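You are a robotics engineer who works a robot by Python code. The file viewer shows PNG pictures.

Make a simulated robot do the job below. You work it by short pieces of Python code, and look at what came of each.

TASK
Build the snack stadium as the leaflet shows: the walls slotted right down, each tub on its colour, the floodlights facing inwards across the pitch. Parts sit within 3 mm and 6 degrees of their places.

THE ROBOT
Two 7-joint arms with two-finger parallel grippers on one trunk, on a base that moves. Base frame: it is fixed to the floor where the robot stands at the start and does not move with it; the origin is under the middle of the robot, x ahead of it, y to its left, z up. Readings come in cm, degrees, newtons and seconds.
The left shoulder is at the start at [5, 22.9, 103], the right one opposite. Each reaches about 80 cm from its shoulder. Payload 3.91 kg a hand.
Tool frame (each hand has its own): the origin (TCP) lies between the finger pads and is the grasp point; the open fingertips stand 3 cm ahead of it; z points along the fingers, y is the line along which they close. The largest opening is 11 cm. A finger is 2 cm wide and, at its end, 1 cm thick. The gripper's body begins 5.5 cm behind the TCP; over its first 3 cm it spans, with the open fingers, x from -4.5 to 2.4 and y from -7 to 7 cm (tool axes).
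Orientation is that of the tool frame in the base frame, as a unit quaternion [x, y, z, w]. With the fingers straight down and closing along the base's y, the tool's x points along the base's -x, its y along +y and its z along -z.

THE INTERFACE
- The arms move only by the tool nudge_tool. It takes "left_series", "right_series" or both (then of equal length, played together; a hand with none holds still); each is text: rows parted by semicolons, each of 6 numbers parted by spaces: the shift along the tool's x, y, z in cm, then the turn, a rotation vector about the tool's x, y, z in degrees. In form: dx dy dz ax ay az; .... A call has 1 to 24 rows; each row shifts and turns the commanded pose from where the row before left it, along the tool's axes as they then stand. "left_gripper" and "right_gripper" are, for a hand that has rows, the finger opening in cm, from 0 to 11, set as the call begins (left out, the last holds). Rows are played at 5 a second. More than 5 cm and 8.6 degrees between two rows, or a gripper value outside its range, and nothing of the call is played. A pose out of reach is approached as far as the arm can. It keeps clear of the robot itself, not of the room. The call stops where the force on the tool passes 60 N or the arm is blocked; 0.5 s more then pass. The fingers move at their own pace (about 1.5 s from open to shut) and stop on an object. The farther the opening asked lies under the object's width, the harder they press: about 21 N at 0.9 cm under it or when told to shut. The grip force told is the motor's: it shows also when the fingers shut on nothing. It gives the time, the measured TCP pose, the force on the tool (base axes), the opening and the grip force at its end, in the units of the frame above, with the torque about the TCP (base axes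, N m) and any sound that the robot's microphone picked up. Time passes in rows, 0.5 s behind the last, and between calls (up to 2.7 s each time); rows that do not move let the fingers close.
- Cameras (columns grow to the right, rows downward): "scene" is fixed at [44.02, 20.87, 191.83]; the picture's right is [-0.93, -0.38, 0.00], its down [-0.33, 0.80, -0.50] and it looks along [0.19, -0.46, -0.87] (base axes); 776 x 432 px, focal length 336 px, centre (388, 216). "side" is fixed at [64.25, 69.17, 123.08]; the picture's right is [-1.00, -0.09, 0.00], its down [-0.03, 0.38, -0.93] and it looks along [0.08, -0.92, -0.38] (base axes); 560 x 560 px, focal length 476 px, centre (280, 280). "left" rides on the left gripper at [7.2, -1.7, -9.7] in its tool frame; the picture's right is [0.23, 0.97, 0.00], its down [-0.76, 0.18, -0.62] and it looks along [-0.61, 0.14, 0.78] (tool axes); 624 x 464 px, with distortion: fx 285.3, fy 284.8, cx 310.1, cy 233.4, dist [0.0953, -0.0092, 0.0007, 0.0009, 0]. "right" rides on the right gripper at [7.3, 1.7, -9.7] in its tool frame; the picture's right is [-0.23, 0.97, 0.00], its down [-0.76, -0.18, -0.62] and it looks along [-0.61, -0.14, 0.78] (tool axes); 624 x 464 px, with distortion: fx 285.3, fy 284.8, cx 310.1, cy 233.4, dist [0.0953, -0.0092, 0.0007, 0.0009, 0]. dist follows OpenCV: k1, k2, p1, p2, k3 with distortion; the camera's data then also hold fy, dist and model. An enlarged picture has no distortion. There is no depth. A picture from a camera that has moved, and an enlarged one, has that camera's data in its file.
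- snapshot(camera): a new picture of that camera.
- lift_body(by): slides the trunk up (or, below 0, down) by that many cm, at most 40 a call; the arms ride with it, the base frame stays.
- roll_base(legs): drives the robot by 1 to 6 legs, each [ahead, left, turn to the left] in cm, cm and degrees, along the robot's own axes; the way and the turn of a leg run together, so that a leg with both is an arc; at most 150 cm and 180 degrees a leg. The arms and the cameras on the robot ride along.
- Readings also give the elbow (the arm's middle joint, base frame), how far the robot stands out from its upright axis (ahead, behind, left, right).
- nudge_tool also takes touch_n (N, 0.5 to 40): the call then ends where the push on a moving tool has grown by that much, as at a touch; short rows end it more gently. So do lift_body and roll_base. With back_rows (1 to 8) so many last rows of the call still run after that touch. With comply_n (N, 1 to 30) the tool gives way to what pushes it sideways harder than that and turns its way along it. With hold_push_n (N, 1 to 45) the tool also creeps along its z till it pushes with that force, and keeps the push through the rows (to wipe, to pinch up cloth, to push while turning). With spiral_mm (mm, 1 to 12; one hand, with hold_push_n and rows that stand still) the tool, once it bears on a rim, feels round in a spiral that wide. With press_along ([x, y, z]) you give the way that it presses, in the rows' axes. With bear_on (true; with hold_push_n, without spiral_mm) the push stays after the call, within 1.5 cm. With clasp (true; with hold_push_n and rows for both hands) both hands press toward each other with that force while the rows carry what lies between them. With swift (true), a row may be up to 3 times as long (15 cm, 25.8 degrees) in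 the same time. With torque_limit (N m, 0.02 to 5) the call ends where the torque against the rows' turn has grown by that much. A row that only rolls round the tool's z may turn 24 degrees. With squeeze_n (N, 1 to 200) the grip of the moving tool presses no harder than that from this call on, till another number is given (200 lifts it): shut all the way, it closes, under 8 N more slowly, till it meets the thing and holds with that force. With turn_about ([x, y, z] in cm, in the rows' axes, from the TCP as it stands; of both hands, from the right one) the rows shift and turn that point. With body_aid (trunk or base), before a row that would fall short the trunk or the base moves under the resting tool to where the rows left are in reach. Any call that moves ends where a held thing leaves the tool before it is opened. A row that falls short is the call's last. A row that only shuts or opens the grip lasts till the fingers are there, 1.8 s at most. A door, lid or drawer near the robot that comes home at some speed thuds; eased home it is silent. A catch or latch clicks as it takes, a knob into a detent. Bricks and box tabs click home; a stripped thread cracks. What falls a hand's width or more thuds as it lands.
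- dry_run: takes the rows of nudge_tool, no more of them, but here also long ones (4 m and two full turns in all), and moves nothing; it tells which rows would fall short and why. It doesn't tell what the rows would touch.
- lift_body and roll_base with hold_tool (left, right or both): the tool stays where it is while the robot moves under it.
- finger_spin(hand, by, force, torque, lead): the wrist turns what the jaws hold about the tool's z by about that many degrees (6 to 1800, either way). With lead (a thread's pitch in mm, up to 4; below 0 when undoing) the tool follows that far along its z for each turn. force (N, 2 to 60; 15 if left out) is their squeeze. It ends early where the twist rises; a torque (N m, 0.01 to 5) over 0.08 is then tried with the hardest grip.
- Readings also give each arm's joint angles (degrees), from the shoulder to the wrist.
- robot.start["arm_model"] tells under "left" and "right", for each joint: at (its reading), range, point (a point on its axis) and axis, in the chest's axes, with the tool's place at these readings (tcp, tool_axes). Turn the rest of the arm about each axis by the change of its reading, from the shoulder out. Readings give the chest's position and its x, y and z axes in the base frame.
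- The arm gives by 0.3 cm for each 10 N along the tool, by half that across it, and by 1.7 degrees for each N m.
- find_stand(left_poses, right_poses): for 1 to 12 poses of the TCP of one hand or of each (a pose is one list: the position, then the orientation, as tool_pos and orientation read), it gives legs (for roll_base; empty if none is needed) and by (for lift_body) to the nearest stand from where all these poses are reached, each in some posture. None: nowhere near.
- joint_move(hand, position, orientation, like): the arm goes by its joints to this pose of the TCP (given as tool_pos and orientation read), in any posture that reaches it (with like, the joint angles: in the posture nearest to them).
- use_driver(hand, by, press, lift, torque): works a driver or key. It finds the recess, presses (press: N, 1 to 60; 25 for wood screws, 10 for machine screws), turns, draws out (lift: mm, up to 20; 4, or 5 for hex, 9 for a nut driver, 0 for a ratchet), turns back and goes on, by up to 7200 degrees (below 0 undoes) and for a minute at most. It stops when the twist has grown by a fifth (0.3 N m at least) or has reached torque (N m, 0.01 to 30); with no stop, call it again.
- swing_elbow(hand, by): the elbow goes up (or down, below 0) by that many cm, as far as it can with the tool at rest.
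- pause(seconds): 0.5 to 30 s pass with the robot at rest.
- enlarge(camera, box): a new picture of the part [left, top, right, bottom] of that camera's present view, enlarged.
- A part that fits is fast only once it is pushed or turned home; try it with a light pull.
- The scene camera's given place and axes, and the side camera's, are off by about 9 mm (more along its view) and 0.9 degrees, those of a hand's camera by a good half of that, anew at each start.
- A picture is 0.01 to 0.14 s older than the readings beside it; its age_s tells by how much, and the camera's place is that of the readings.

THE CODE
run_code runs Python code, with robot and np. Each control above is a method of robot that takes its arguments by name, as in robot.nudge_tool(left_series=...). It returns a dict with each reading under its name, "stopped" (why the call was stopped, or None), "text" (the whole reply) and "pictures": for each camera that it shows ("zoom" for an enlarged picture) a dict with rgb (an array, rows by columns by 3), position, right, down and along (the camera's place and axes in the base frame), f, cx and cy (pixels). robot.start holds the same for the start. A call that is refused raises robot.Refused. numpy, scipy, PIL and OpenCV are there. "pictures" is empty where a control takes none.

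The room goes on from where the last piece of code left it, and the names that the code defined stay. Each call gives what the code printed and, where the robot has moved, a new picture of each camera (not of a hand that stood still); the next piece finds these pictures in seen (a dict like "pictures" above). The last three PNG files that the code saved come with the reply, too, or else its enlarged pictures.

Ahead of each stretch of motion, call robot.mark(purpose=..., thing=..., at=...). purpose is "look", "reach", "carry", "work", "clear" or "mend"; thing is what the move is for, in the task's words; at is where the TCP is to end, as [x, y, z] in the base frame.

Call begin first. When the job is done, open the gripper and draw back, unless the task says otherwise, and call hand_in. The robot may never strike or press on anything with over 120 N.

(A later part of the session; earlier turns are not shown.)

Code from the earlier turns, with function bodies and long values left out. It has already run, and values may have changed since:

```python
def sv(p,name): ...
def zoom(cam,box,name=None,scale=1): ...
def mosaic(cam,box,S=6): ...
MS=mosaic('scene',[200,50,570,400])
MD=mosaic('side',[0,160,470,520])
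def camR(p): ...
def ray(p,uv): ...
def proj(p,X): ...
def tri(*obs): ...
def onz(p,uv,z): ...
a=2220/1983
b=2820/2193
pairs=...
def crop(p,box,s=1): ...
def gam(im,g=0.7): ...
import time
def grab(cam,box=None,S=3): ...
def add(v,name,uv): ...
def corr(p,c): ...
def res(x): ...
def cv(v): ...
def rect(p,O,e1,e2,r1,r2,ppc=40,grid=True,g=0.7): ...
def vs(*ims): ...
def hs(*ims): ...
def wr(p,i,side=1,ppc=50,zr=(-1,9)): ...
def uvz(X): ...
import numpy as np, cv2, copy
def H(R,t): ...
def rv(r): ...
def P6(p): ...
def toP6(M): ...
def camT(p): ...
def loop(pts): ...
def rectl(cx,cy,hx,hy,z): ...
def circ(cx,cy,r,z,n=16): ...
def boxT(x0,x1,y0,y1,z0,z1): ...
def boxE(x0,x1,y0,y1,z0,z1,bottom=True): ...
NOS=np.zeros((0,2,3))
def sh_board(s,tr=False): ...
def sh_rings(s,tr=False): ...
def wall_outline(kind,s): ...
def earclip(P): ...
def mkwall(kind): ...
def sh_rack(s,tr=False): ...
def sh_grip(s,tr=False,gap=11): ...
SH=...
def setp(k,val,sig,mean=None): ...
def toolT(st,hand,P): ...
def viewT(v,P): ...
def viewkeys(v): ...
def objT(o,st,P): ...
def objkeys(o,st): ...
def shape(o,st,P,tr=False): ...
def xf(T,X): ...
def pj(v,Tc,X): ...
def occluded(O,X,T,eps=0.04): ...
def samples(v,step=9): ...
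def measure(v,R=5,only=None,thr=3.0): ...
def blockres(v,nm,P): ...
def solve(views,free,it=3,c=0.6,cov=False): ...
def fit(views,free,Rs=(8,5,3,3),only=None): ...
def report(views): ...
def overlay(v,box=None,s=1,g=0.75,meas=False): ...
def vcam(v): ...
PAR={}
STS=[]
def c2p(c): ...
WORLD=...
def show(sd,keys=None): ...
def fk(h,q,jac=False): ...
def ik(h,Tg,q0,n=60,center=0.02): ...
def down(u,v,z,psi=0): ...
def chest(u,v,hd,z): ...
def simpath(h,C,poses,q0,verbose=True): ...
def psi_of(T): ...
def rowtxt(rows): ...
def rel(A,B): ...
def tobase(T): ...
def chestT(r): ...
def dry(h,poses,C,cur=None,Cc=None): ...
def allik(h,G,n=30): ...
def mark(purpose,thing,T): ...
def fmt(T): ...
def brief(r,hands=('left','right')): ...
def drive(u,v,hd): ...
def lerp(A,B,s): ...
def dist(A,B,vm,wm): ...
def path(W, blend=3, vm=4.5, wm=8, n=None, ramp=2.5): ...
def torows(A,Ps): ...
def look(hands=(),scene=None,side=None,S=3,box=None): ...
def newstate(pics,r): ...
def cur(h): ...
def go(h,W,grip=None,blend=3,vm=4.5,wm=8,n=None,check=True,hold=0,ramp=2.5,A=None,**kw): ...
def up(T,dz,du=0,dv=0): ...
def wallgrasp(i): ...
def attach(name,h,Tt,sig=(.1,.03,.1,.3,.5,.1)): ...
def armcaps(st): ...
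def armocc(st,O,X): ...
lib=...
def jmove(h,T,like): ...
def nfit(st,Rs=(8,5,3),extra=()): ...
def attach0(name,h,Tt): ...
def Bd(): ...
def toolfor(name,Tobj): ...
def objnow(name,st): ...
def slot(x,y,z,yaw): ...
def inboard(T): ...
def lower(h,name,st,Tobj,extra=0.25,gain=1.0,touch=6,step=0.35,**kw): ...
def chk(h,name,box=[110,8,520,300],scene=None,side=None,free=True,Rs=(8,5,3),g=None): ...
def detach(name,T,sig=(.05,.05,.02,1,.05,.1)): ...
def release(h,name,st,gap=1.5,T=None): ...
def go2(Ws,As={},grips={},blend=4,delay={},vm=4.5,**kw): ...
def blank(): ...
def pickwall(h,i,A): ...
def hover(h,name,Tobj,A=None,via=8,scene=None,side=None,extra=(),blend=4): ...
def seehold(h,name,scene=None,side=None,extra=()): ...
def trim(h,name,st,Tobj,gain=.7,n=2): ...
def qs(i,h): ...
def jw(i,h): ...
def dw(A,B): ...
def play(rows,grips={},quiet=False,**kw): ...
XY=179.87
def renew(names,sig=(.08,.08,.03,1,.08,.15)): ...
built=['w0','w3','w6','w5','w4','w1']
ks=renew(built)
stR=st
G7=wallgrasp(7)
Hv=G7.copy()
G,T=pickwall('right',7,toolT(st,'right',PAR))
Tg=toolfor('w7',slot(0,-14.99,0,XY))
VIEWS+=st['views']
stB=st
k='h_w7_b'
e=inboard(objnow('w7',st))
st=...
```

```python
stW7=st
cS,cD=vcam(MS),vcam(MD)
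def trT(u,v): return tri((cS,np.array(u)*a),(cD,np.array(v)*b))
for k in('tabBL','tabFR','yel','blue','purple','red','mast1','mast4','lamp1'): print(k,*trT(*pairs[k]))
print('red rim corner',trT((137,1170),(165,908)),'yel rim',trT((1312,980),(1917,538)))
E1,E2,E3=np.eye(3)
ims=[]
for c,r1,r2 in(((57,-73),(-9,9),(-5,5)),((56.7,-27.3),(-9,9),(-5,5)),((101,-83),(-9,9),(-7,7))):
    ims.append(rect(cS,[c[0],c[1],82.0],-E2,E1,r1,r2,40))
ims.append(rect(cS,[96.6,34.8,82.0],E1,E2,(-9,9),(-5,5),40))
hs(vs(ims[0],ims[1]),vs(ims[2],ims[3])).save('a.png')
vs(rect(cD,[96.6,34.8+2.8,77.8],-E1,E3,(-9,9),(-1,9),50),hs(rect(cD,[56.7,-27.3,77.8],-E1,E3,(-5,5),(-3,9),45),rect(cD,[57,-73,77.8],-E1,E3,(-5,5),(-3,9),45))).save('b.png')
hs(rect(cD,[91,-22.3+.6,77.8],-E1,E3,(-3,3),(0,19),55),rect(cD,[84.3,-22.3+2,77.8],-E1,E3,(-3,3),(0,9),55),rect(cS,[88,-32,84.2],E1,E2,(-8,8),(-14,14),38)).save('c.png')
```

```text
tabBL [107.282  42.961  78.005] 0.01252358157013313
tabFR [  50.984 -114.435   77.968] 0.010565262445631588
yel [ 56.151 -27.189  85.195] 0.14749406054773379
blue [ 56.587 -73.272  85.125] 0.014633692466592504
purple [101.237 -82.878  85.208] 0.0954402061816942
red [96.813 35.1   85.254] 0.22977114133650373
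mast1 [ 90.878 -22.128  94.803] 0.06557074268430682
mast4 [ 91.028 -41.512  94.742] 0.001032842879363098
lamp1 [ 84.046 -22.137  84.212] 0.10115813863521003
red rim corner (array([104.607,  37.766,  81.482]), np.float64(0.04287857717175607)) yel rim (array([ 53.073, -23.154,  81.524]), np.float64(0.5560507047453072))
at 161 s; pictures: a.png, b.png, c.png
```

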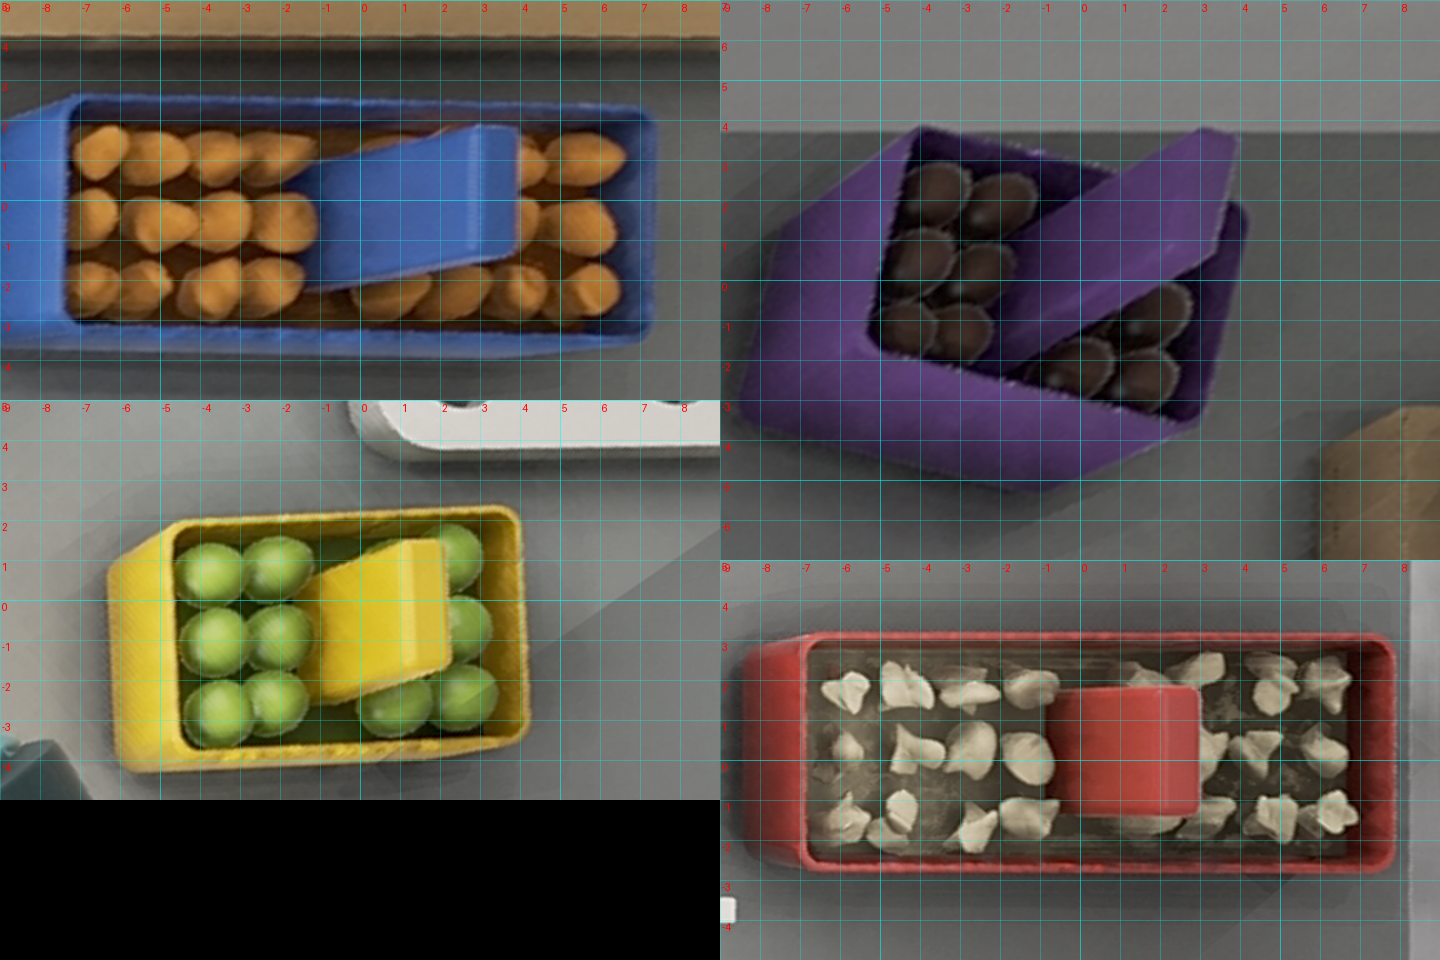

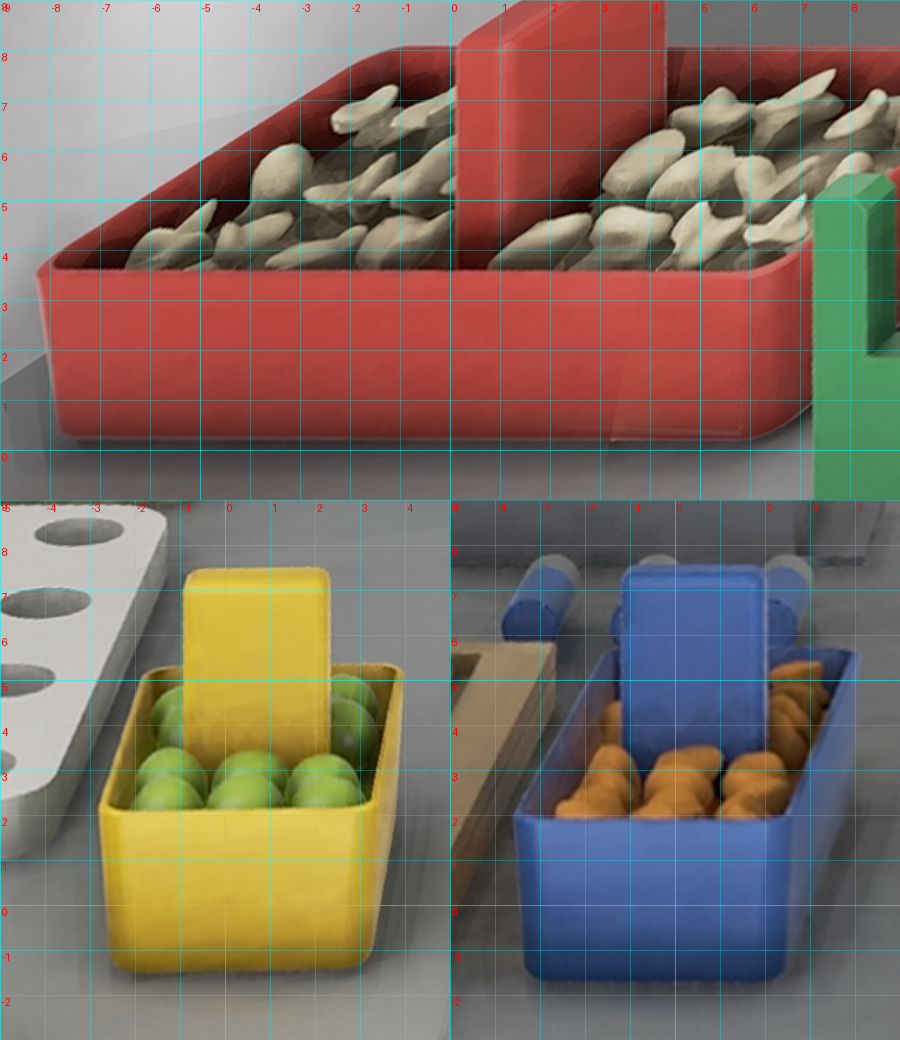

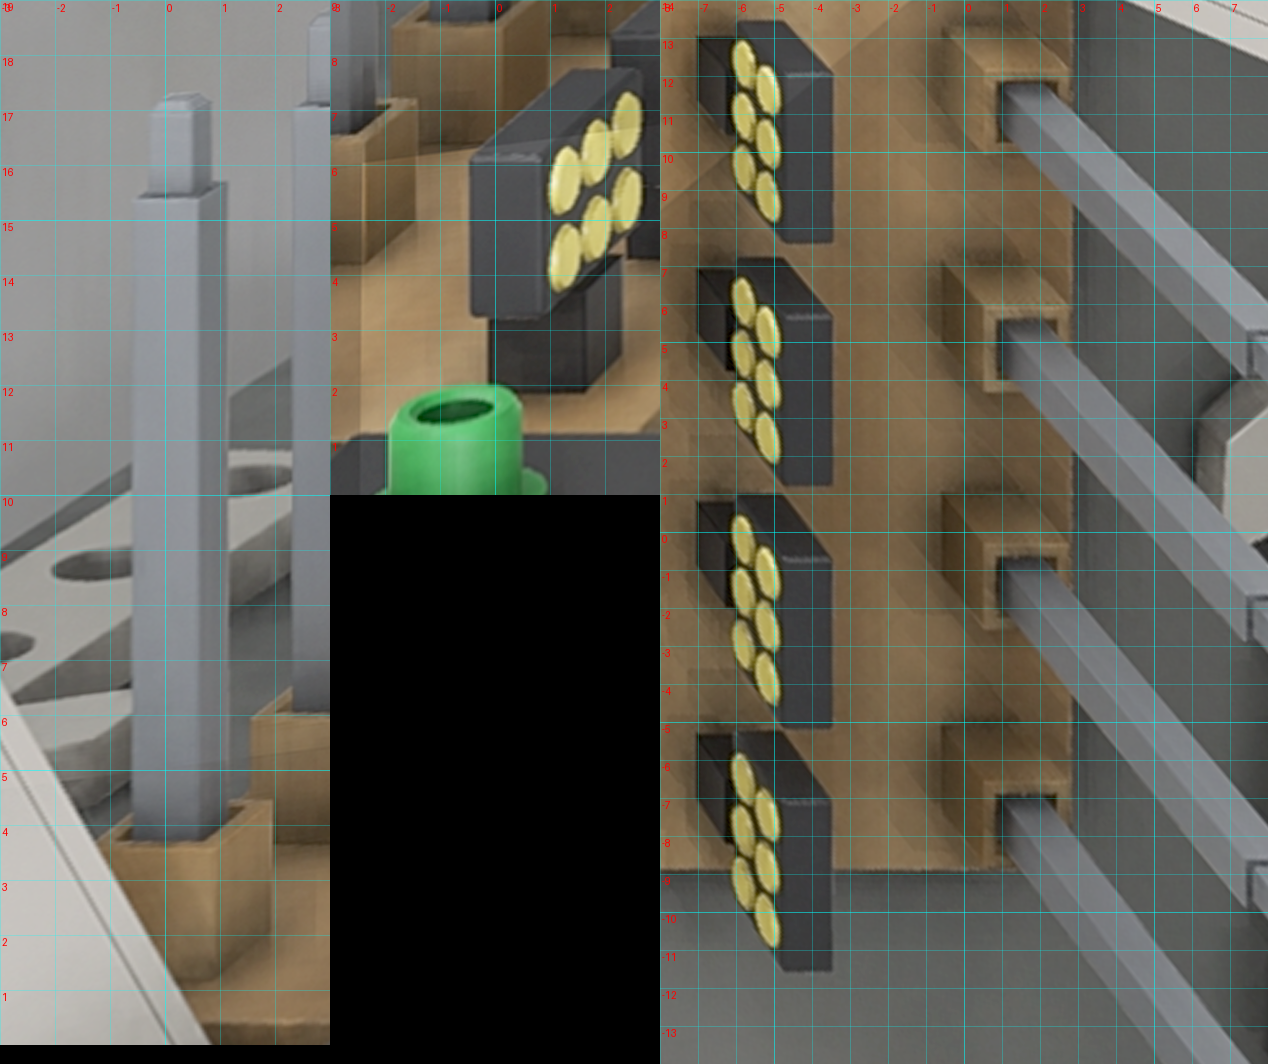

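```python
lib7=r'''
def mktub(i):
    def f(s,tr=False):
        hw,Ll,Ls,h,tp,aw,at,ah,rw=s; L=(Ll,Ls)[i]
        if tr: return np.concatenate([boxT(-hw+tp+.05,hw-tp-.05,-L+tp+.05,L-tp-.05,0.05,h-.6),boxT(-aw+.1,aw-.1,-at+.1,at-.1,0,ah-.1)]+
             [boxT(a*(hw-rw/2)-.05,a*(hw-rw/2)+.05,-L+.2,L-.2,h-1,h-.03) for a in(-1,1)]+[boxT(-hw+.2,hw-.2,a*(L-rw/2)-.05,a*(L-rw/2)+.05,h-1,h-.03) for a in(-1,1)])
        S=[]
        for a in(-1,1):
            for w,l,z in((hw,L,h),(hw-rw,L-rw,h),(hw-tp,L-tp,0.03)):
                S+=[[[a*w,-l+.8,z],[a*w,l-.8,z]],[[-w+.8,a*l,z],[w-.8,a*l,z]]]
            for b in(-1,1): S+=[[[a*aw,b*at,h+.3],[a*aw,b*at,ah-.3]]]
            S+=[[[-aw+.3,a*at,ah],[aw-.3,a*at,ah]],[[a*aw,-at+.15,ah],[a*aw,at-.15,ah]]]
        return np.array(S,float)
    return f
def sh_mast(s,tr=False):
    w,h,tw,th=s
    if tr: return np.concatenate([boxT(-w,w,-w,w,0,h),boxT(-tw,tw,-tw,tw,h,h+th)])
    return np.concatenate([boxE(-w,w,-w,w,.25,h,False),boxE(-tw,tw,-tw,tw,h,h+th-.2,False)[4:],rectl(0,0,tw-.15,tw-.15,h+th)])
def sh_lamp(s,tr=False):
    t,w,z0,z1,nw,ly,lz0,lz1,lr,lx=s
    if tr: return np.concatenate([boxT(-t,t,-w,w,z0,z1),boxT(-nw,nw,-nw,nw,0,z0),boxT(-lx+.02,-t,-ly-lr+.15,ly+lr-.15,lz0-lr+.15,lz1+lr-.15)])
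    S=[boxE(-t,t,-w,w,z0,z1),boxE(-nw,nw,-nw,nw,0,z0)]
    return np.concatenate(S)
def sh_holder(s,tr=False):
    if not tr: return NOS
    return np.concatenate([boxT(90.85-1.15,90.85+1.15,y-1.15,y+1.15,79.2,81.6) for y in(-22.1,-28.55,-35,-41.45)]+[boxT(81.8,93,-44.7,-18.9,78,79.15)])
SH.update(tubL=(mktub(0),'s_tub'),tubS=(mktub(1),'s_tub'),mast=(sh_mast,'s_mast'),lamp=(sh_lamp,'s_lamp'),holder=(sh_holder,None))
'''
exec(lib7); open('lib7.py','w').write(lib7)
setp('s_tub',[2.95,7.4,4.4,3.45,.25,1.55,.45,7.2,.15],[.1,.1,.1,.2,.1,.1,.05,.2,.03])
setp('s_mast',[.6,14,.4,1.7],[.03,.3,.03,.2]); setp('s_lamp',[.65,2.22,2,5,.86,1.4,2.8,4.2,.6,.8],[.1,.1,.2,.2,.1]+[1e-5]*5)
NEW={}
for nm,shp,p in(('blue','tubL',[56.65,-73.3,78,0,0,-2]),('yellow','tubS',[56.1,-27.25,78,0,0,2.6]),('purple','tubS',[101.35,-82.8,78,0,0,-13]),('red','tubL',[97.2,35,78,0,0,90])):
    setp(nm,p,[1,1,.05,.03,.03,5]); NEW[nm]=dict(shape=shp,key=nm)
for i in range(4):
    setp('m%d'%i,[90.9+.03*i,-22.1-6.47*i,79.2,0,0,0],[1,1,.03,1,1,3]); NEW['m%d'%i]=dict(shape='mast',key='m%d'%i)
    setp('l%d'%i,[84.05,-22.1-6.45*i,79.2,0,0,0],[1,1,.1,.05,.05,3]); NEW['l%d'%i]=dict(shape='lamp',key='l%d'%i,sym=False)
setp('holder',np.zeros(6),1e-5); NEW['holder']=dict(shape='holder',key='holder')
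WORLD.update(copy.deepcopy(NEW))
for s_ in STS: s_['world'].update(copy.deepcopy(NEW))
VV=[v for v in VIEWS if v['st']['id'] in(0,1,6,10,15,19,20,26,28,32,35,37,41)]
free=lambda k:k in NEW or k in('s_tub','s_mast','s_lamp')
t=time.time(); sd=fit(VV[:2],lambda k:k in NEW,(8,6),only=NEW); sd=fit(VV,free,(8,5,4,3),only=NEW); print(time.time()-t); show(sd)
vs(overlay(MD,[1450,160,2650,800]),hs(overlay(MS,[120,1220,440,1500],1.5),overlay(MS,[1320,180,1500,340],2.6),overlay(MS,[1380,940,1580,1140],2))).save('a.png')
v=[v for v in VV if v['st']['id']==32 and v['cam']=='left'][0]; v2=[v for v in VV if v['st']['id']==26 and v['cam']=='left'][0]; hs(overlay(v,[150,500,1000,876]),overlay(v2,[250,0,800,876],.7)).save('b.png')
```

```text
26.76008439064026
s_tub [2.991 7.485 4.435 3.503 0.207 1.581 0.45  7.087 0.2  ] sd 
s_mast [ 0.6   13.994  0.407  1.679] sd [0.001 0.016 0.002 0.01 ]
s_lamp [0.681 2.252 1.975 4.796 0.88  1.4   2.8   4.2   0.6   0.8  ] sd 
blue [ 56.609 -73.335  78.089   0.008  -0.032  -1.093] sd [0.002 0.004 0.006 0.023 0.025 0.024]
yellow [ 55.987 -27.272  78.079   0.097   0.018   2.678] sd [0.002 0.002 0.007 0.026 0.026 0.031]
purple [101.374 -82.942  77.762  -0.001   0.009 -13.298] sd [0.011 0.018 0.015 0.03  0.03  0.246]
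red [97.293 34.988 78.035 -0.027 -0.003 90.831] sd [0.009 0.007 0.009 0.026 0.029 0.117]
m0 [ 90.944 -22.206  79.196   0.301   0.259   1.561] sd [0.02  0.02  0.018 0.106 0.099 0.403]
l0 [ 83.979 -22.249  79.203   0.002  -0.04    0.65 ] sd [0.006 0.006 0.008 0.046 0.047 0.148]
m1 [ 90.931 -28.609  79.206   0.243   0.204   0.968] sd [0.009 0.011 0.018 0.083 0.065 0.386]
l1 [ 83.949 -28.635  79.232   0.017  -0.071   0.45 ] sd [0.004 0.004 0.005 0.044 0.044 0.105]
m2 [ 90.924 -35.01   79.198   0.273   0.227   0.577] sd [0.008 0.009 0.018 0.072 0.058 0.347]
l2 [ 83.947 -35.028  79.228  -0.079  -0.103   0.154] sd [0.003 0.003 0.004 0.041 0.042 0.081]
m3 [ 90.915 -41.42   79.2     0.186   0.208   0.514] sd [0.007 0.008 0.017 0.062 0.041 0.257]
l3 [ 83.946 -41.437  79.223  -0.021  -0.129   0.195] sd [0.003 0.002 0.004 0.04  0.04  0.077]
at 161 s; pictures: a.png, b.png
```

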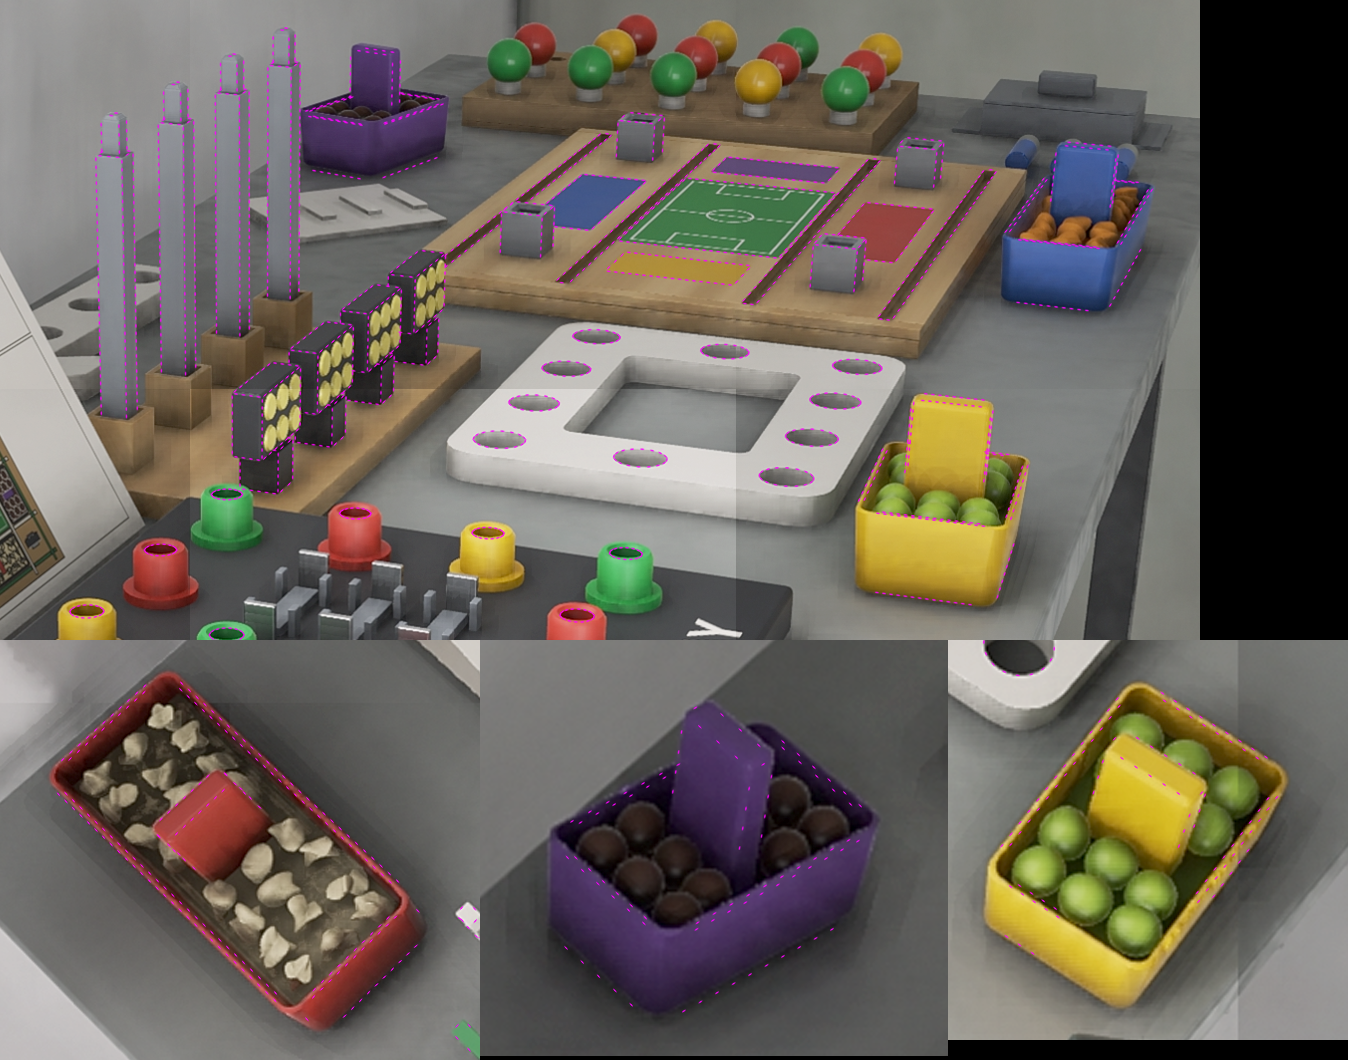

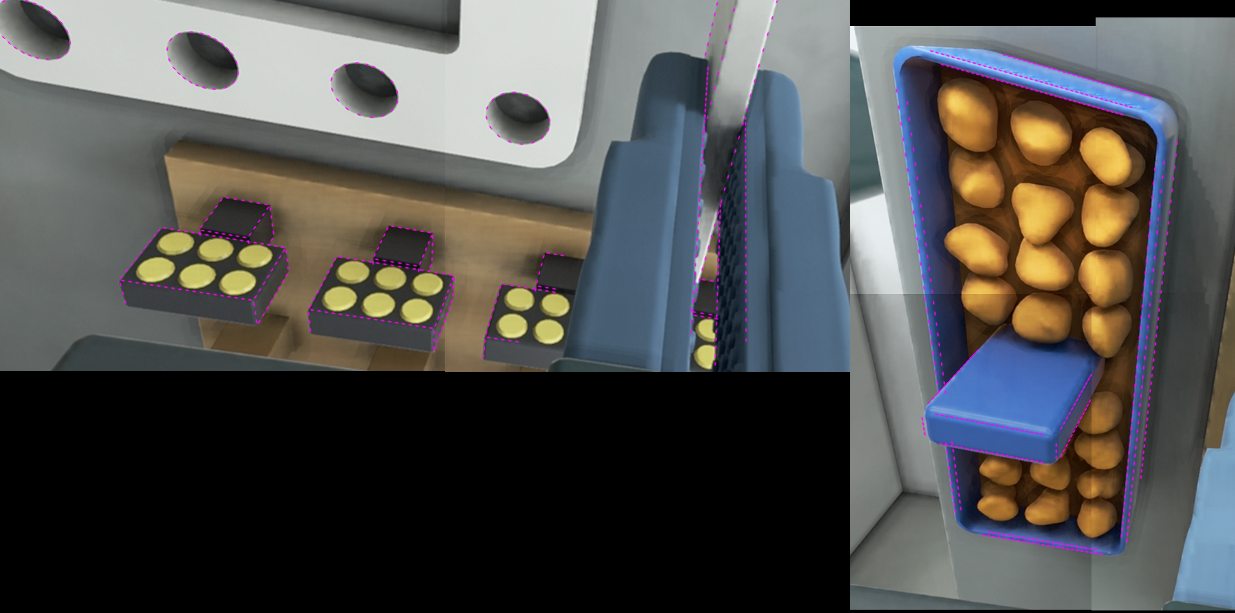

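```python
lib=lib.replace("        si=np.repeat(np.arange(len(S)),n)","        if o['shape'] in SEGSEL: n=n*SEGSEL[o['shape']](xf(inv(objT(o,st,PAR)),Tc[:3,3]),shape(o,st,PAR))\n        si=np.repeat(np.arange(len(S)),n)")
SHs=SH; exec(lib); SH.update(SHs); open('lib.py','w').write(lib)
lib7+=r'''
def tubsel(c,S):
    m=[]
    for ia,a in enumerate((-1,1)):
        o=ia*10; fx=a*(c[0]-S[o,0,0])>0; fy=a*(c[1]-S[o+1,0,1])>0
        gx=a*(c[0]-S[o,0,0])>.12*c[2]; gy=a*(c[1]-S[o+1,0,1])>.12*c[2]
        m+=[not fx,not fy,fx,fy,gx,gy]
        hx=a*(c[0]-S[o+6,0,0])>0
        for j,b in enumerate((-1,1)): m.append(hx!=(b*(c[1]-S[o+6+j,0,1])>0))
        m+=[a*(c[1]-S[o+8,0,1])<0,not hx]
    return np.array(m,int)
SEGSEL=dict(tubL=tubsel,tubS=tubsel)
'''
exec(lib7); open('lib7.py','w').write(lib7)
setp('s_tub',[2.9,7.4,4.4,3.55,.25,1.55,.45,7.2,.16],[.05,.05,.05,.1,.1,.05,.05,.1,.03])
for nm,p in(('blue',[56.62,-73.3,78,0,0,-1.5]),('yellow',[56.05,-27.25,78,0,0,2.6]),('purple',[101.3,-82.8,78,0,0,-13]),('red',[97.25,35,78,0,0,90])): setp(nm,p,[1,1,.005,.01,.01,5])
TB=('blue','yellow','purple','red')
sd=fit(VV,lambda k:k in TB,(8,6),only=TB); sd=fit(VV,lambda k:k in TB or k=='s_tub',(6,4,3),only=TB); show(sd); report([v for v in VV if v['M']])
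v=[v for v in VV if v['st']['id']==20 and v['cam']=='right'][0]
vs(hs(overlay(MS,[120,1220,440,1500],1.5),overlay(MS,[1320,180,1500,340],2.6),overlay(MS,[1380,940,1580,1140],2)),hs(overlay(v,[1300,500,1800,876]),overlay(v2,[250,0,800,876],.7),overlay(MD,[1720,180,1920,350],2))).save('a.png')
for v in VV: measure(v,3)
```

```text
s_tub [2.989 7.491 4.447 3.566 0.242 1.574 0.475 7.15  0.196] sd 
blue [ 56.605 -73.345  78.016   0.003  -0.004  -1.185] sd [0.002 0.003 0.004 0.01  0.01  0.026]
yellow [ 55.992 -27.273  77.995   0.004   0.002   2.642] sd [0.002 0.002 0.004 0.01  0.01  0.038]
purple [101.296 -82.773  78.01    0.002   0.005 -13.645] sd [0.005 0.007 0.004 0.01  0.01  0.115]
red [97.272 35.    77.994  0.001  0.001 90.021] sd [0.006 0.005 0.004 0.01  0.01  0.075]
scene 0 blue:74/0.26 yellow:44/0.26 purple:35/0.22 red:77/0.40
side 0 blue:55/0.49 yellow:63/0.51 purple:44/0.56 red:161/0.44
left 0 yellow:48/0.74
right 0 blue:18/0.72 yellow:63/0.55 purple:18/0.47
left 1 red:42/0.64
right 1 blue:22/0.91 yellow:66/0.26 red:46/0.95
right 6 yellow:66/0.37 red:23/0.83
left 10 yellow:29/0.10
right 10 blue:50/0.54
scene 10 blue:17/0.46 purple:31/0.23
scene 10 blue:26/0.41 yellow:5/0.27
side 10 blue:21/0.89 purple:8/0.20
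left 15 red:1/1.07
right 15 yellow:63/0.09
scene 15 blue:48/0.18 purple:15/0.18
left 19 yellow:32/0.17
right 19 blue:39/0.19
scene 19 blue:25/0.20 purple:31/0.24
side 19 blue:19/0.86 purple:9/0.20
right 20 purple:76/1.07
scene 20 blue:49/0.19 purple:11/0.20
side 20 purple:11/0.26
left 26 blue:225/0.34
scene 26 blue:3/0.01 purple:5/0.47
side 26 blue:14/0.50 yellow:36/0.08
right 28 yellow:81/0.12
scene 28 blue:49/0.16 purple:32/0.26
left 32 yellow:45/0.16
right 32 blue:15/0.28
scene 32 blue:20/0.23 purple:28/0.21
side 32 blue:38/0.61 purple:35/0.56
scene 35 blue:20/0.19 purple:13/0.24
side 35 yellow:12/0.11
left 37 red:3/2.09
right 37 yellow:66/0.07
scene 37 blue:49/0.14 purple:30/0.25
left 41 yellow:15/0.12
scene 41 blue:33/0.34 purple:29/0.21
side 41 blue:50/0.35 purple:27/0.58
at 161 s; pictures: a.png
```

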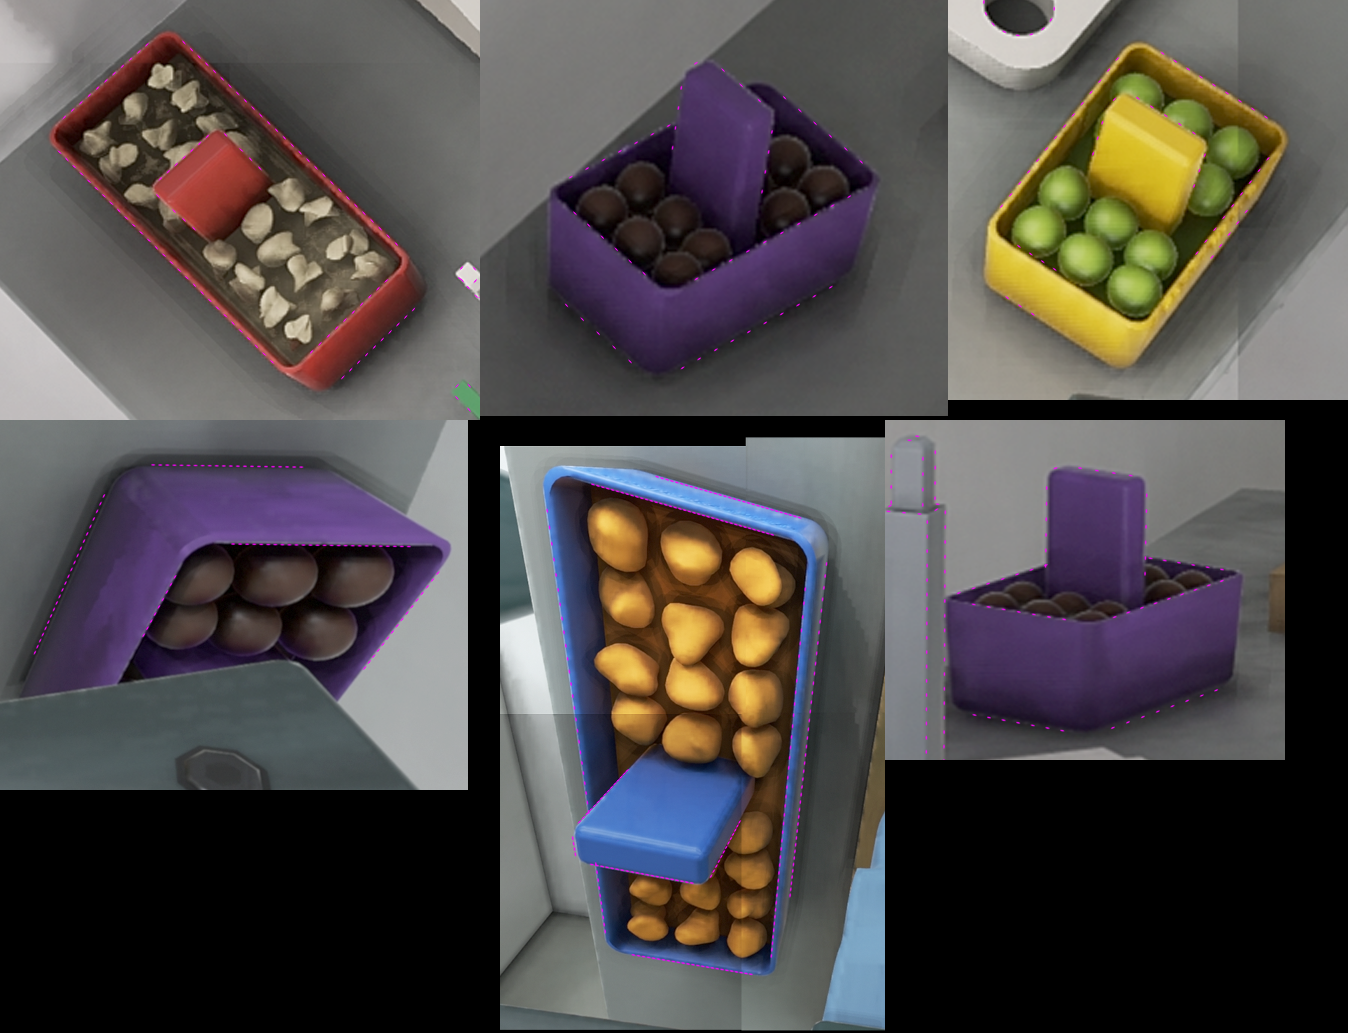

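```python
def tubgrasp(nm,flip=0):
    p=PAR[WORLD[nm]['key']]; return down(p[0],p[1],p[2]+7.5,p[5]+flip)
st=stW7
mark('clear','green end wall',up(tubgrasp('blue'),6))
release('right','w7',st,gap=2.6)
A=toolT(st,'right',PAR)
Hv=toolfor('w2',slot(-.03,15.0,6.5,XY)); mark('carry','green end wall',up(Hv,-6.5))
go2({'right':[up(A,8),up(tubgrasp('blue'),6)],'left':[up(Hv,4),Hv]},As={'right':A,'left':toolT(stB,'left',PAR)},delay={'left':1},blend=3)
built.append('w7'); ks=renew(built)
st=seehold('left','w2',scene=[[405,95,534,167]],side=[[315,170,408,263]],extra=ks)
for w in built: print(w,inboard(objnow(w,st)))
overlay(st['views'][0],s=.6).save('a.png'); hs(overlay(st['views'][1]),overlay(st['views'][2])).save('b.png')
```

```text
t 161.3 stopped None | chest [ 28.23 -61.7  113.54  -0.     0.01   0.26]
  right [75.56 -86.93 86.05 | -0.13 0.10 -0.56] F [ 0.2 -0.6  0.4] M [ 0.    0.03 -0.01] gap 2.6 0.1 q [  87   50 -102   98  -94   77 -132]
  >> right joints allow a turn about the tool's z of: [300.0, -40.0]
t 163.9 stopped None | chest [ 28.19 -61.76 113.36   0.     0.     0.26]
  right [56.62 -73.46 91.52 | -0.40 0.28 -1.39] F [-0.8 -0.5  0.5] M [0.03 0.01 0.  ] gap 2.6 0.2 q [  94   40 -101  137  -94   83  -82]
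  left [75.50 -57.03 92.63 | 0.05 -0.34 -0.45] F [-0.5 -1.   0.5] M [ 0.    0.   -0.01] gap 0.5 21.2 q [ 87  21 -90  90  87 -89  68]
  >> left joints allow a turn about the tool's z of: [240.0, -100.0] / right joints allow a turn about the tool's z of: [250.0, -90.0]
   right err [0.01 0.03 0.1  0.42 0.27 0.33] rows 11
   left err [ 0.13 -0.06  0.03 -0.07 -0.23  0.18] rows 11
left 44 board:272/0.25 holes:105/0.25 gripL:52/1.56 w1:219/0.16 w2:81/0.14 w3:137/0.18 w4:23/0.05 w5:103/0.23 w6:110/0.15 purple:28/1.78 l0:46/1.23 l1:72/0.78 l2:89/0.65 l3:89/0.72
scene 44 board:58/0.16 w0:34/0.28 w1:7/0.06 w2:48/0.29 w3:49/0.18 w4:27/0.22 w5:38/0.13 w6:10/0.21 w7:46/0.29 blue:38/0.26 purple:4/0.43 l3:25/0.42
side 44 board:102/0.32 holes:130/0.07 gripL:2/1.30 w0:40/0.13 w1:31/0.07 w2:75/0.22 w3:35/0.10 w4:8/0.26 w5:13/0.21 w6:46/0.12 yellow:13/0.11
h_w2_39 [ 0.071  0.002 -6.566 -0.067 -0.202 -0.013] n [ 0.041  0.054 -0.006 -0.015  0.118 -0.038]
w2 in board [ -0.19   15.001   6.481  -0.076   0.124 179.711]
w0 [-11.976   0.025  -0.614  -0.759  -0.067  90.059]
w3 [-5.032  0.08  -0.584 -0.166  0.003 90.018]
w6 [ 4.956  0.069 -0.596  0.015 -0.04  90.015]
w5 [11.989  0.037 -0.601 -0.288  0.034 89.993]
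w4 [ -0.098  -7.941   0.022  -0.31    0.015 179.775]
w1 [ -0.097   8.034   0.029   0.16    0.033 179.739]
w7 [ -0.088 -14.976  -0.021  -0.109   0.036 179.733]
at 164 s; pictures: scene, right, left, side, a.png, b.png
```

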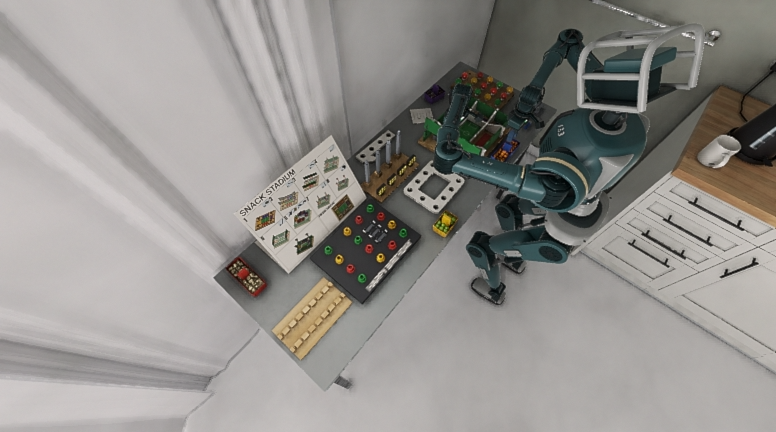

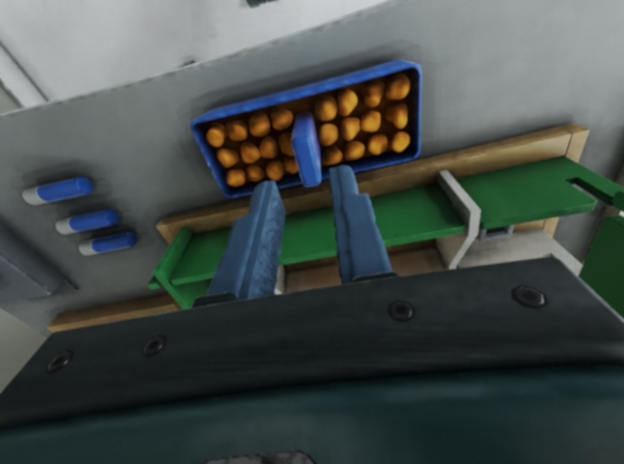

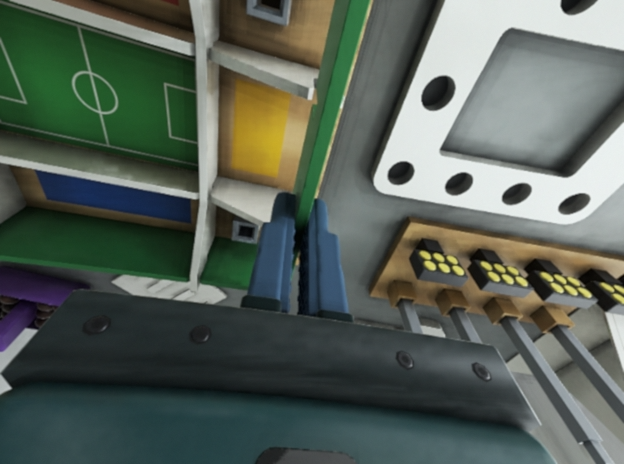

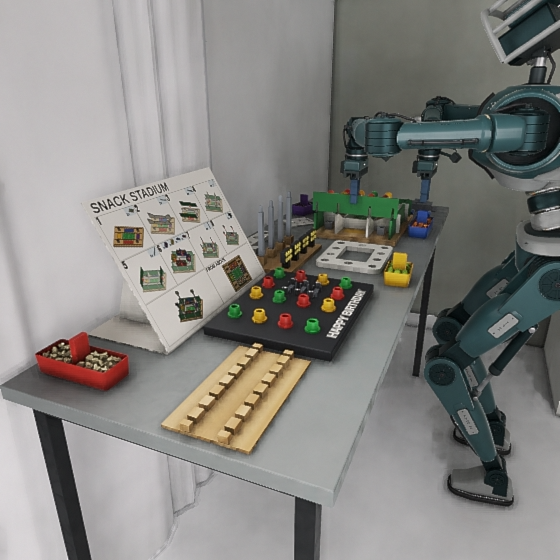

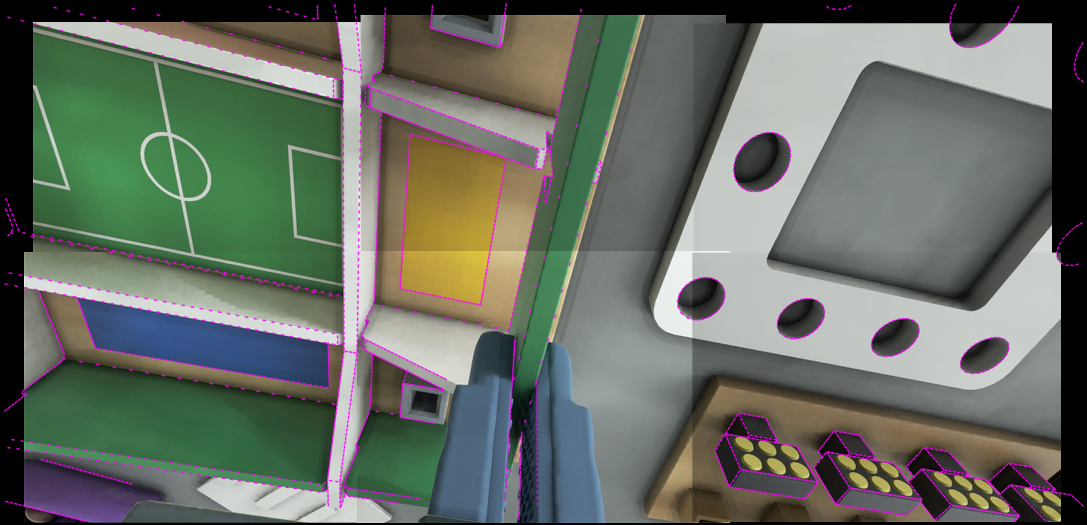

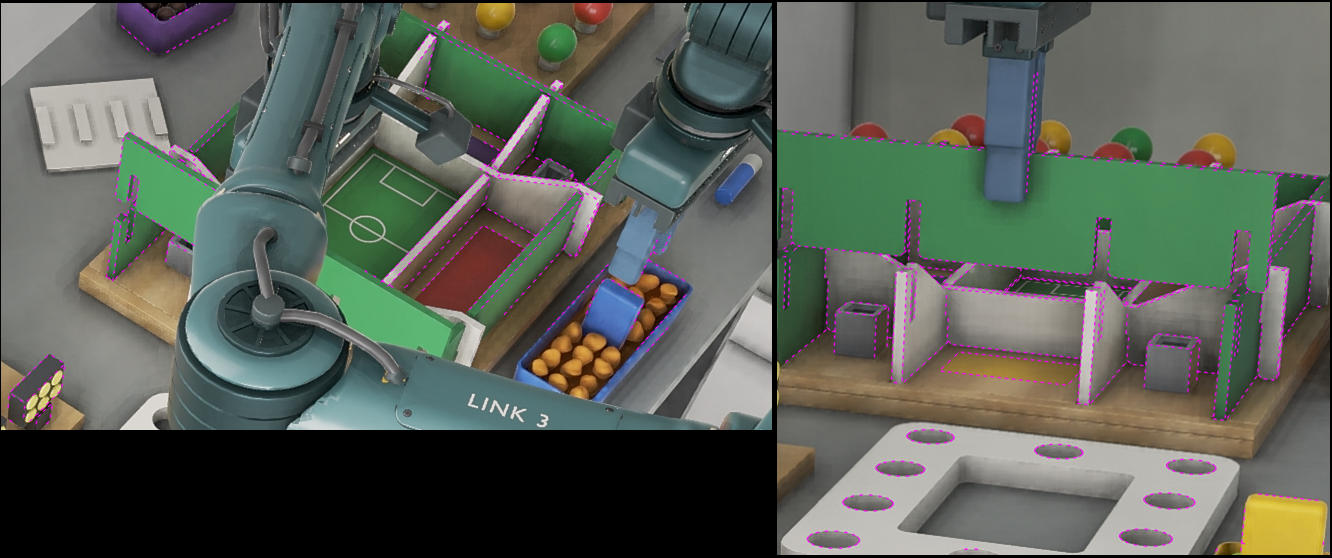

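```python
lower('left','w2',st,slot(-.03,15.04,0,179.85),gain=.6,step=.45,touch=10,extra=.35)
st=chk('left','w2',side=[[315,170,408,263]]); overlay(st['views'][1],s=1.3).save('a.png')
```

```text
t 167.3 stopped None | chest [ 28.1  -61.84 113.5   -0.    -0.03   0.26]
  left [75.88 -56.96 86.15 | 0.17 -0.32 -0.33] F [0.7 2.2 6.3] M [ 0.03  0.06 -0.01] gap 0.5 20.8 q [ 82  20 -94  87  82 -83  67]
  >> left joints allow a turn about the tool's z of: [240.0, -100.0]
left 45 board:159/0.60 holes:84/0.28 gripL:52/1.49 w1:187/0.21 w2:65/0.16 w3:160/0.65 w6:71/0.59 l2:7/0.31 l3:21/0.37
side 45 board:10/0.37 holes:130/0.07 gripL:4/1.19 w0:40/0.73 w1:3/0.54 w2:62/0.13 w3:62/0.28 w4:12/0.56 w5:40/0.37 w6:38/0.77 w7:4/0.63 yellow:13/0.11
h_w2_45 [ 0.062 -0.002 -6.586 -0.119 -0.433  0.001] n [ 0.135  0.01  -0.011  0.042 -0.138 -0.006]
w2 in board [  0.033  15.066  -0.02   -0.186   0.032 179.708]
at 167 s; pictures: scene, left, side, a.png
```

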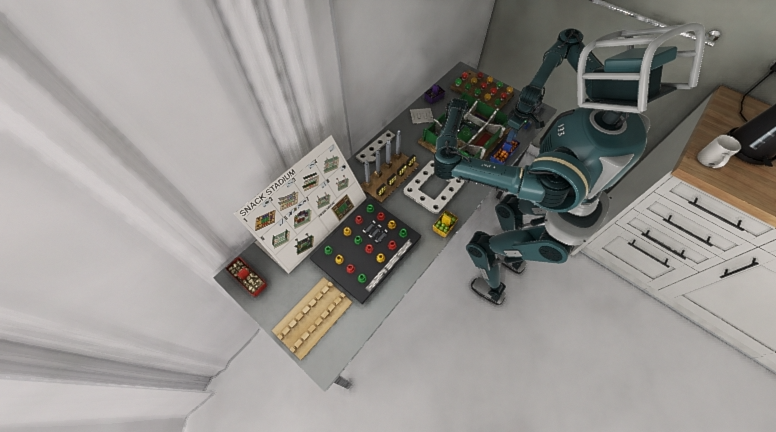

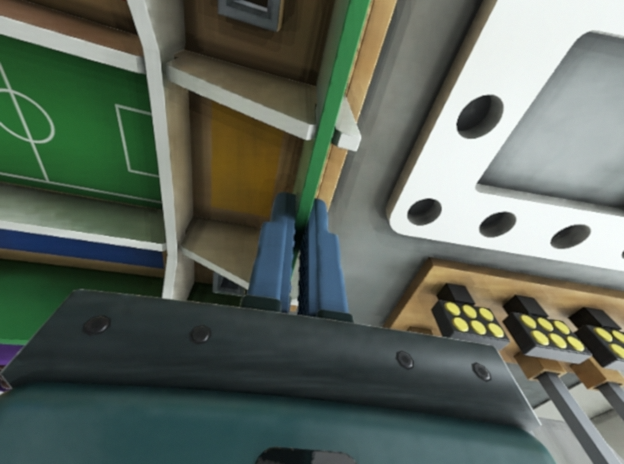

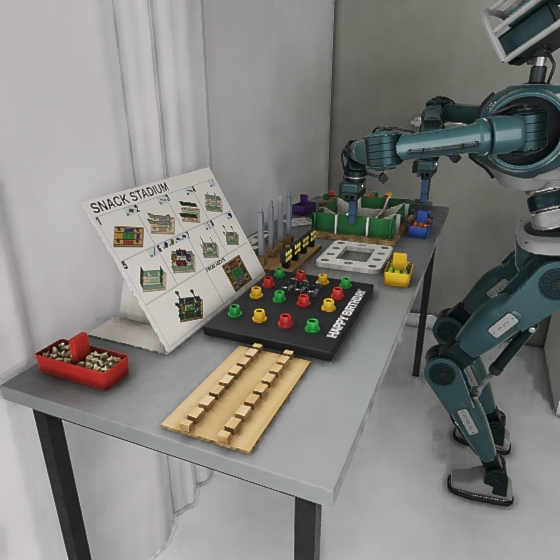

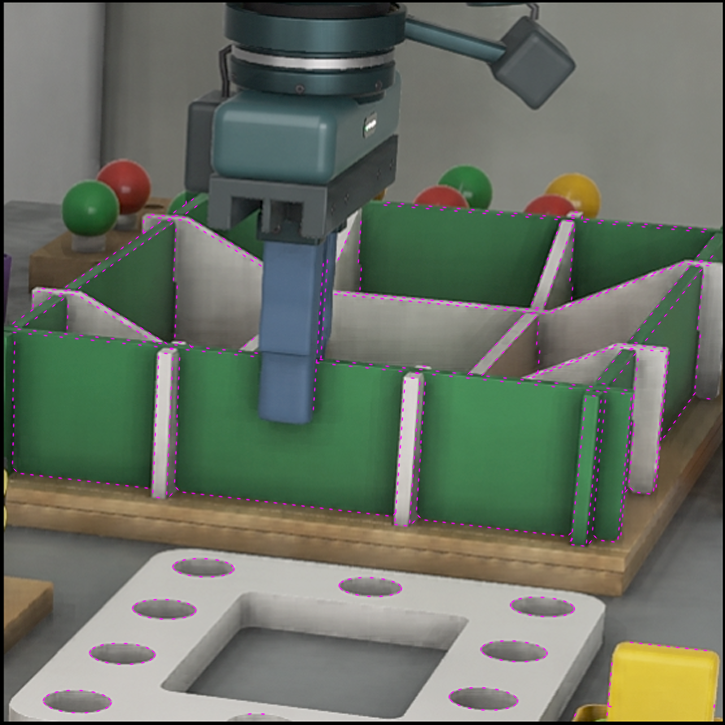

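```python
stL=st
mark('clear','green end wall',up(tubgrasp('yellow'),6))
release('left','w2',st,gap=2.6); built.append('w2')
ks=renew(built)
st=look(('right',)); nfit(st,(8,5,3),ks+['blue']); report(st['views']); print(PAR['blue'],fmt(toolT(st,'right',PAR)))
A=toolT(stL,'left',PAR); G=tubgrasp('blue')
mark('reach','blue tub',G)
go2({'left':[up(A,8),up(tubgrasp('yellow'),6)],'right':[up(G,3),G]},As={'left':A,'right':toolT(st,'right',PAR)},delay={'right':5},blend=3)
st=look(('left','right'),scene=[[410,95,539,167]]); nfit(st,(8,5,3),ks); report(st['views']); VIEWS+=st['views']
for w in built: print(w,inboard(objnow(w,st)))
print('blue err',rel(G,toolT(st,'right',PAR)))
vs(overlay(st['views'][0],s=.5),overlay(st['views'][1],s=.5)).save('a.png')
```

```text
t 168.5 stopped None | chest [ 28.14 -61.85 113.49   0.     0.     0.26]
  left [75.89 -56.96 86.15 | 0.05 -0.34 -0.45] F [-0.2  0.3 -0.4] M [ 0.02 -0.05  0.02] gap 2.62 0.2 q [ 82  20 -93  87  82 -83  67]
  >> left joints allow a turn about the tool's z of: [240.0, -100.0]
right 46 board:43/0.62 holes:8/0.08 gripR:93/1.27 w0:167/0.29 w1:81/0.18 w2:68/0.74 w4:5/0.03 w7:49/0.53 blue:171/0.22
[ 56.62  -73.345  78.002   0.003  -0.     -1.179] [56.63 -73.28 91.38 | -0.42 0.20 -1.50]
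t 171.3 stopped None | chest [ 28.17 -61.77 113.39   0.     0.     0.25]
  left [55.82 -27.42 91.16 | -0.29 0.42 2.68] F [0.  0.6 0.5] M [ 0.    0.   -0.01] gap 2.62 0.1 q [ 84  93 -92 138  85 -84  47]
  right [56.66 -73.36 85.52 | 0.00 0.00 -1.03] F [-0.  -0.9 -0.1] M [-0.01 -0.01  0.  ] gap 2.6 0.0 q [  87   39 -108  134 -106   78  -81]
  >> left joints allow a turn about the tool's z of: [220.0, -120.0] / right joints allow a turn about the tool's z of: [260.0, -90.0]
   left err [ 0.09 -0.13  0.42  0.28  0.38  0.01] rows 12
   right err [ 0.02 -0.04 -0.07  0.    0.04 -0.13] rows 12
left 47 rings:21/0.30 holes:98/0.11 gripL:68/0.68 yellow:130/0.47
right 47 board:22/2.48 gripR:89/1.15 w0:6/0.08 w1:46/0.35 w2:20/0.71 w7:24/0.39 blue:16/0.88
scene 47 board:120/0.12 holes:10/0.10 w0:52/0.23 w1:90/0.21 w2:93/0.27 w3:75/0.17 w4:79/0.28 w5:78/0.09 w6:84/0.17 w7:63/0.27 blue:32/1.48 purple:4/0.40 l3:12/0.46
w0 [-11.975   0.031  -0.623  -0.367  -0.051  89.919]
w3 [-5.024  0.074 -0.581  0.011  0.    89.905]
w6 [ 4.985  0.063 -0.59  -0.031 -0.025 89.935]
w5 [11.986  0.051 -0.605 -0.131  0.008 89.927]
w4 [ -0.069  -7.95    0.029  -0.014   0.031 179.769]
w1 [ -0.025   8.07    0.071   0.007  -0.076 179.653]
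w7 [ -0.039 -14.968  -0.002  -0.174   0.003 179.639]
w2 [  0.028  15.069   0.025  -0.41   -0.019 179.627]
blue err [ 0.012  0.044 -0.094  0.027  0.086 -0.127]
at 171 s; pictures: scene, right, left, side, a.png
```

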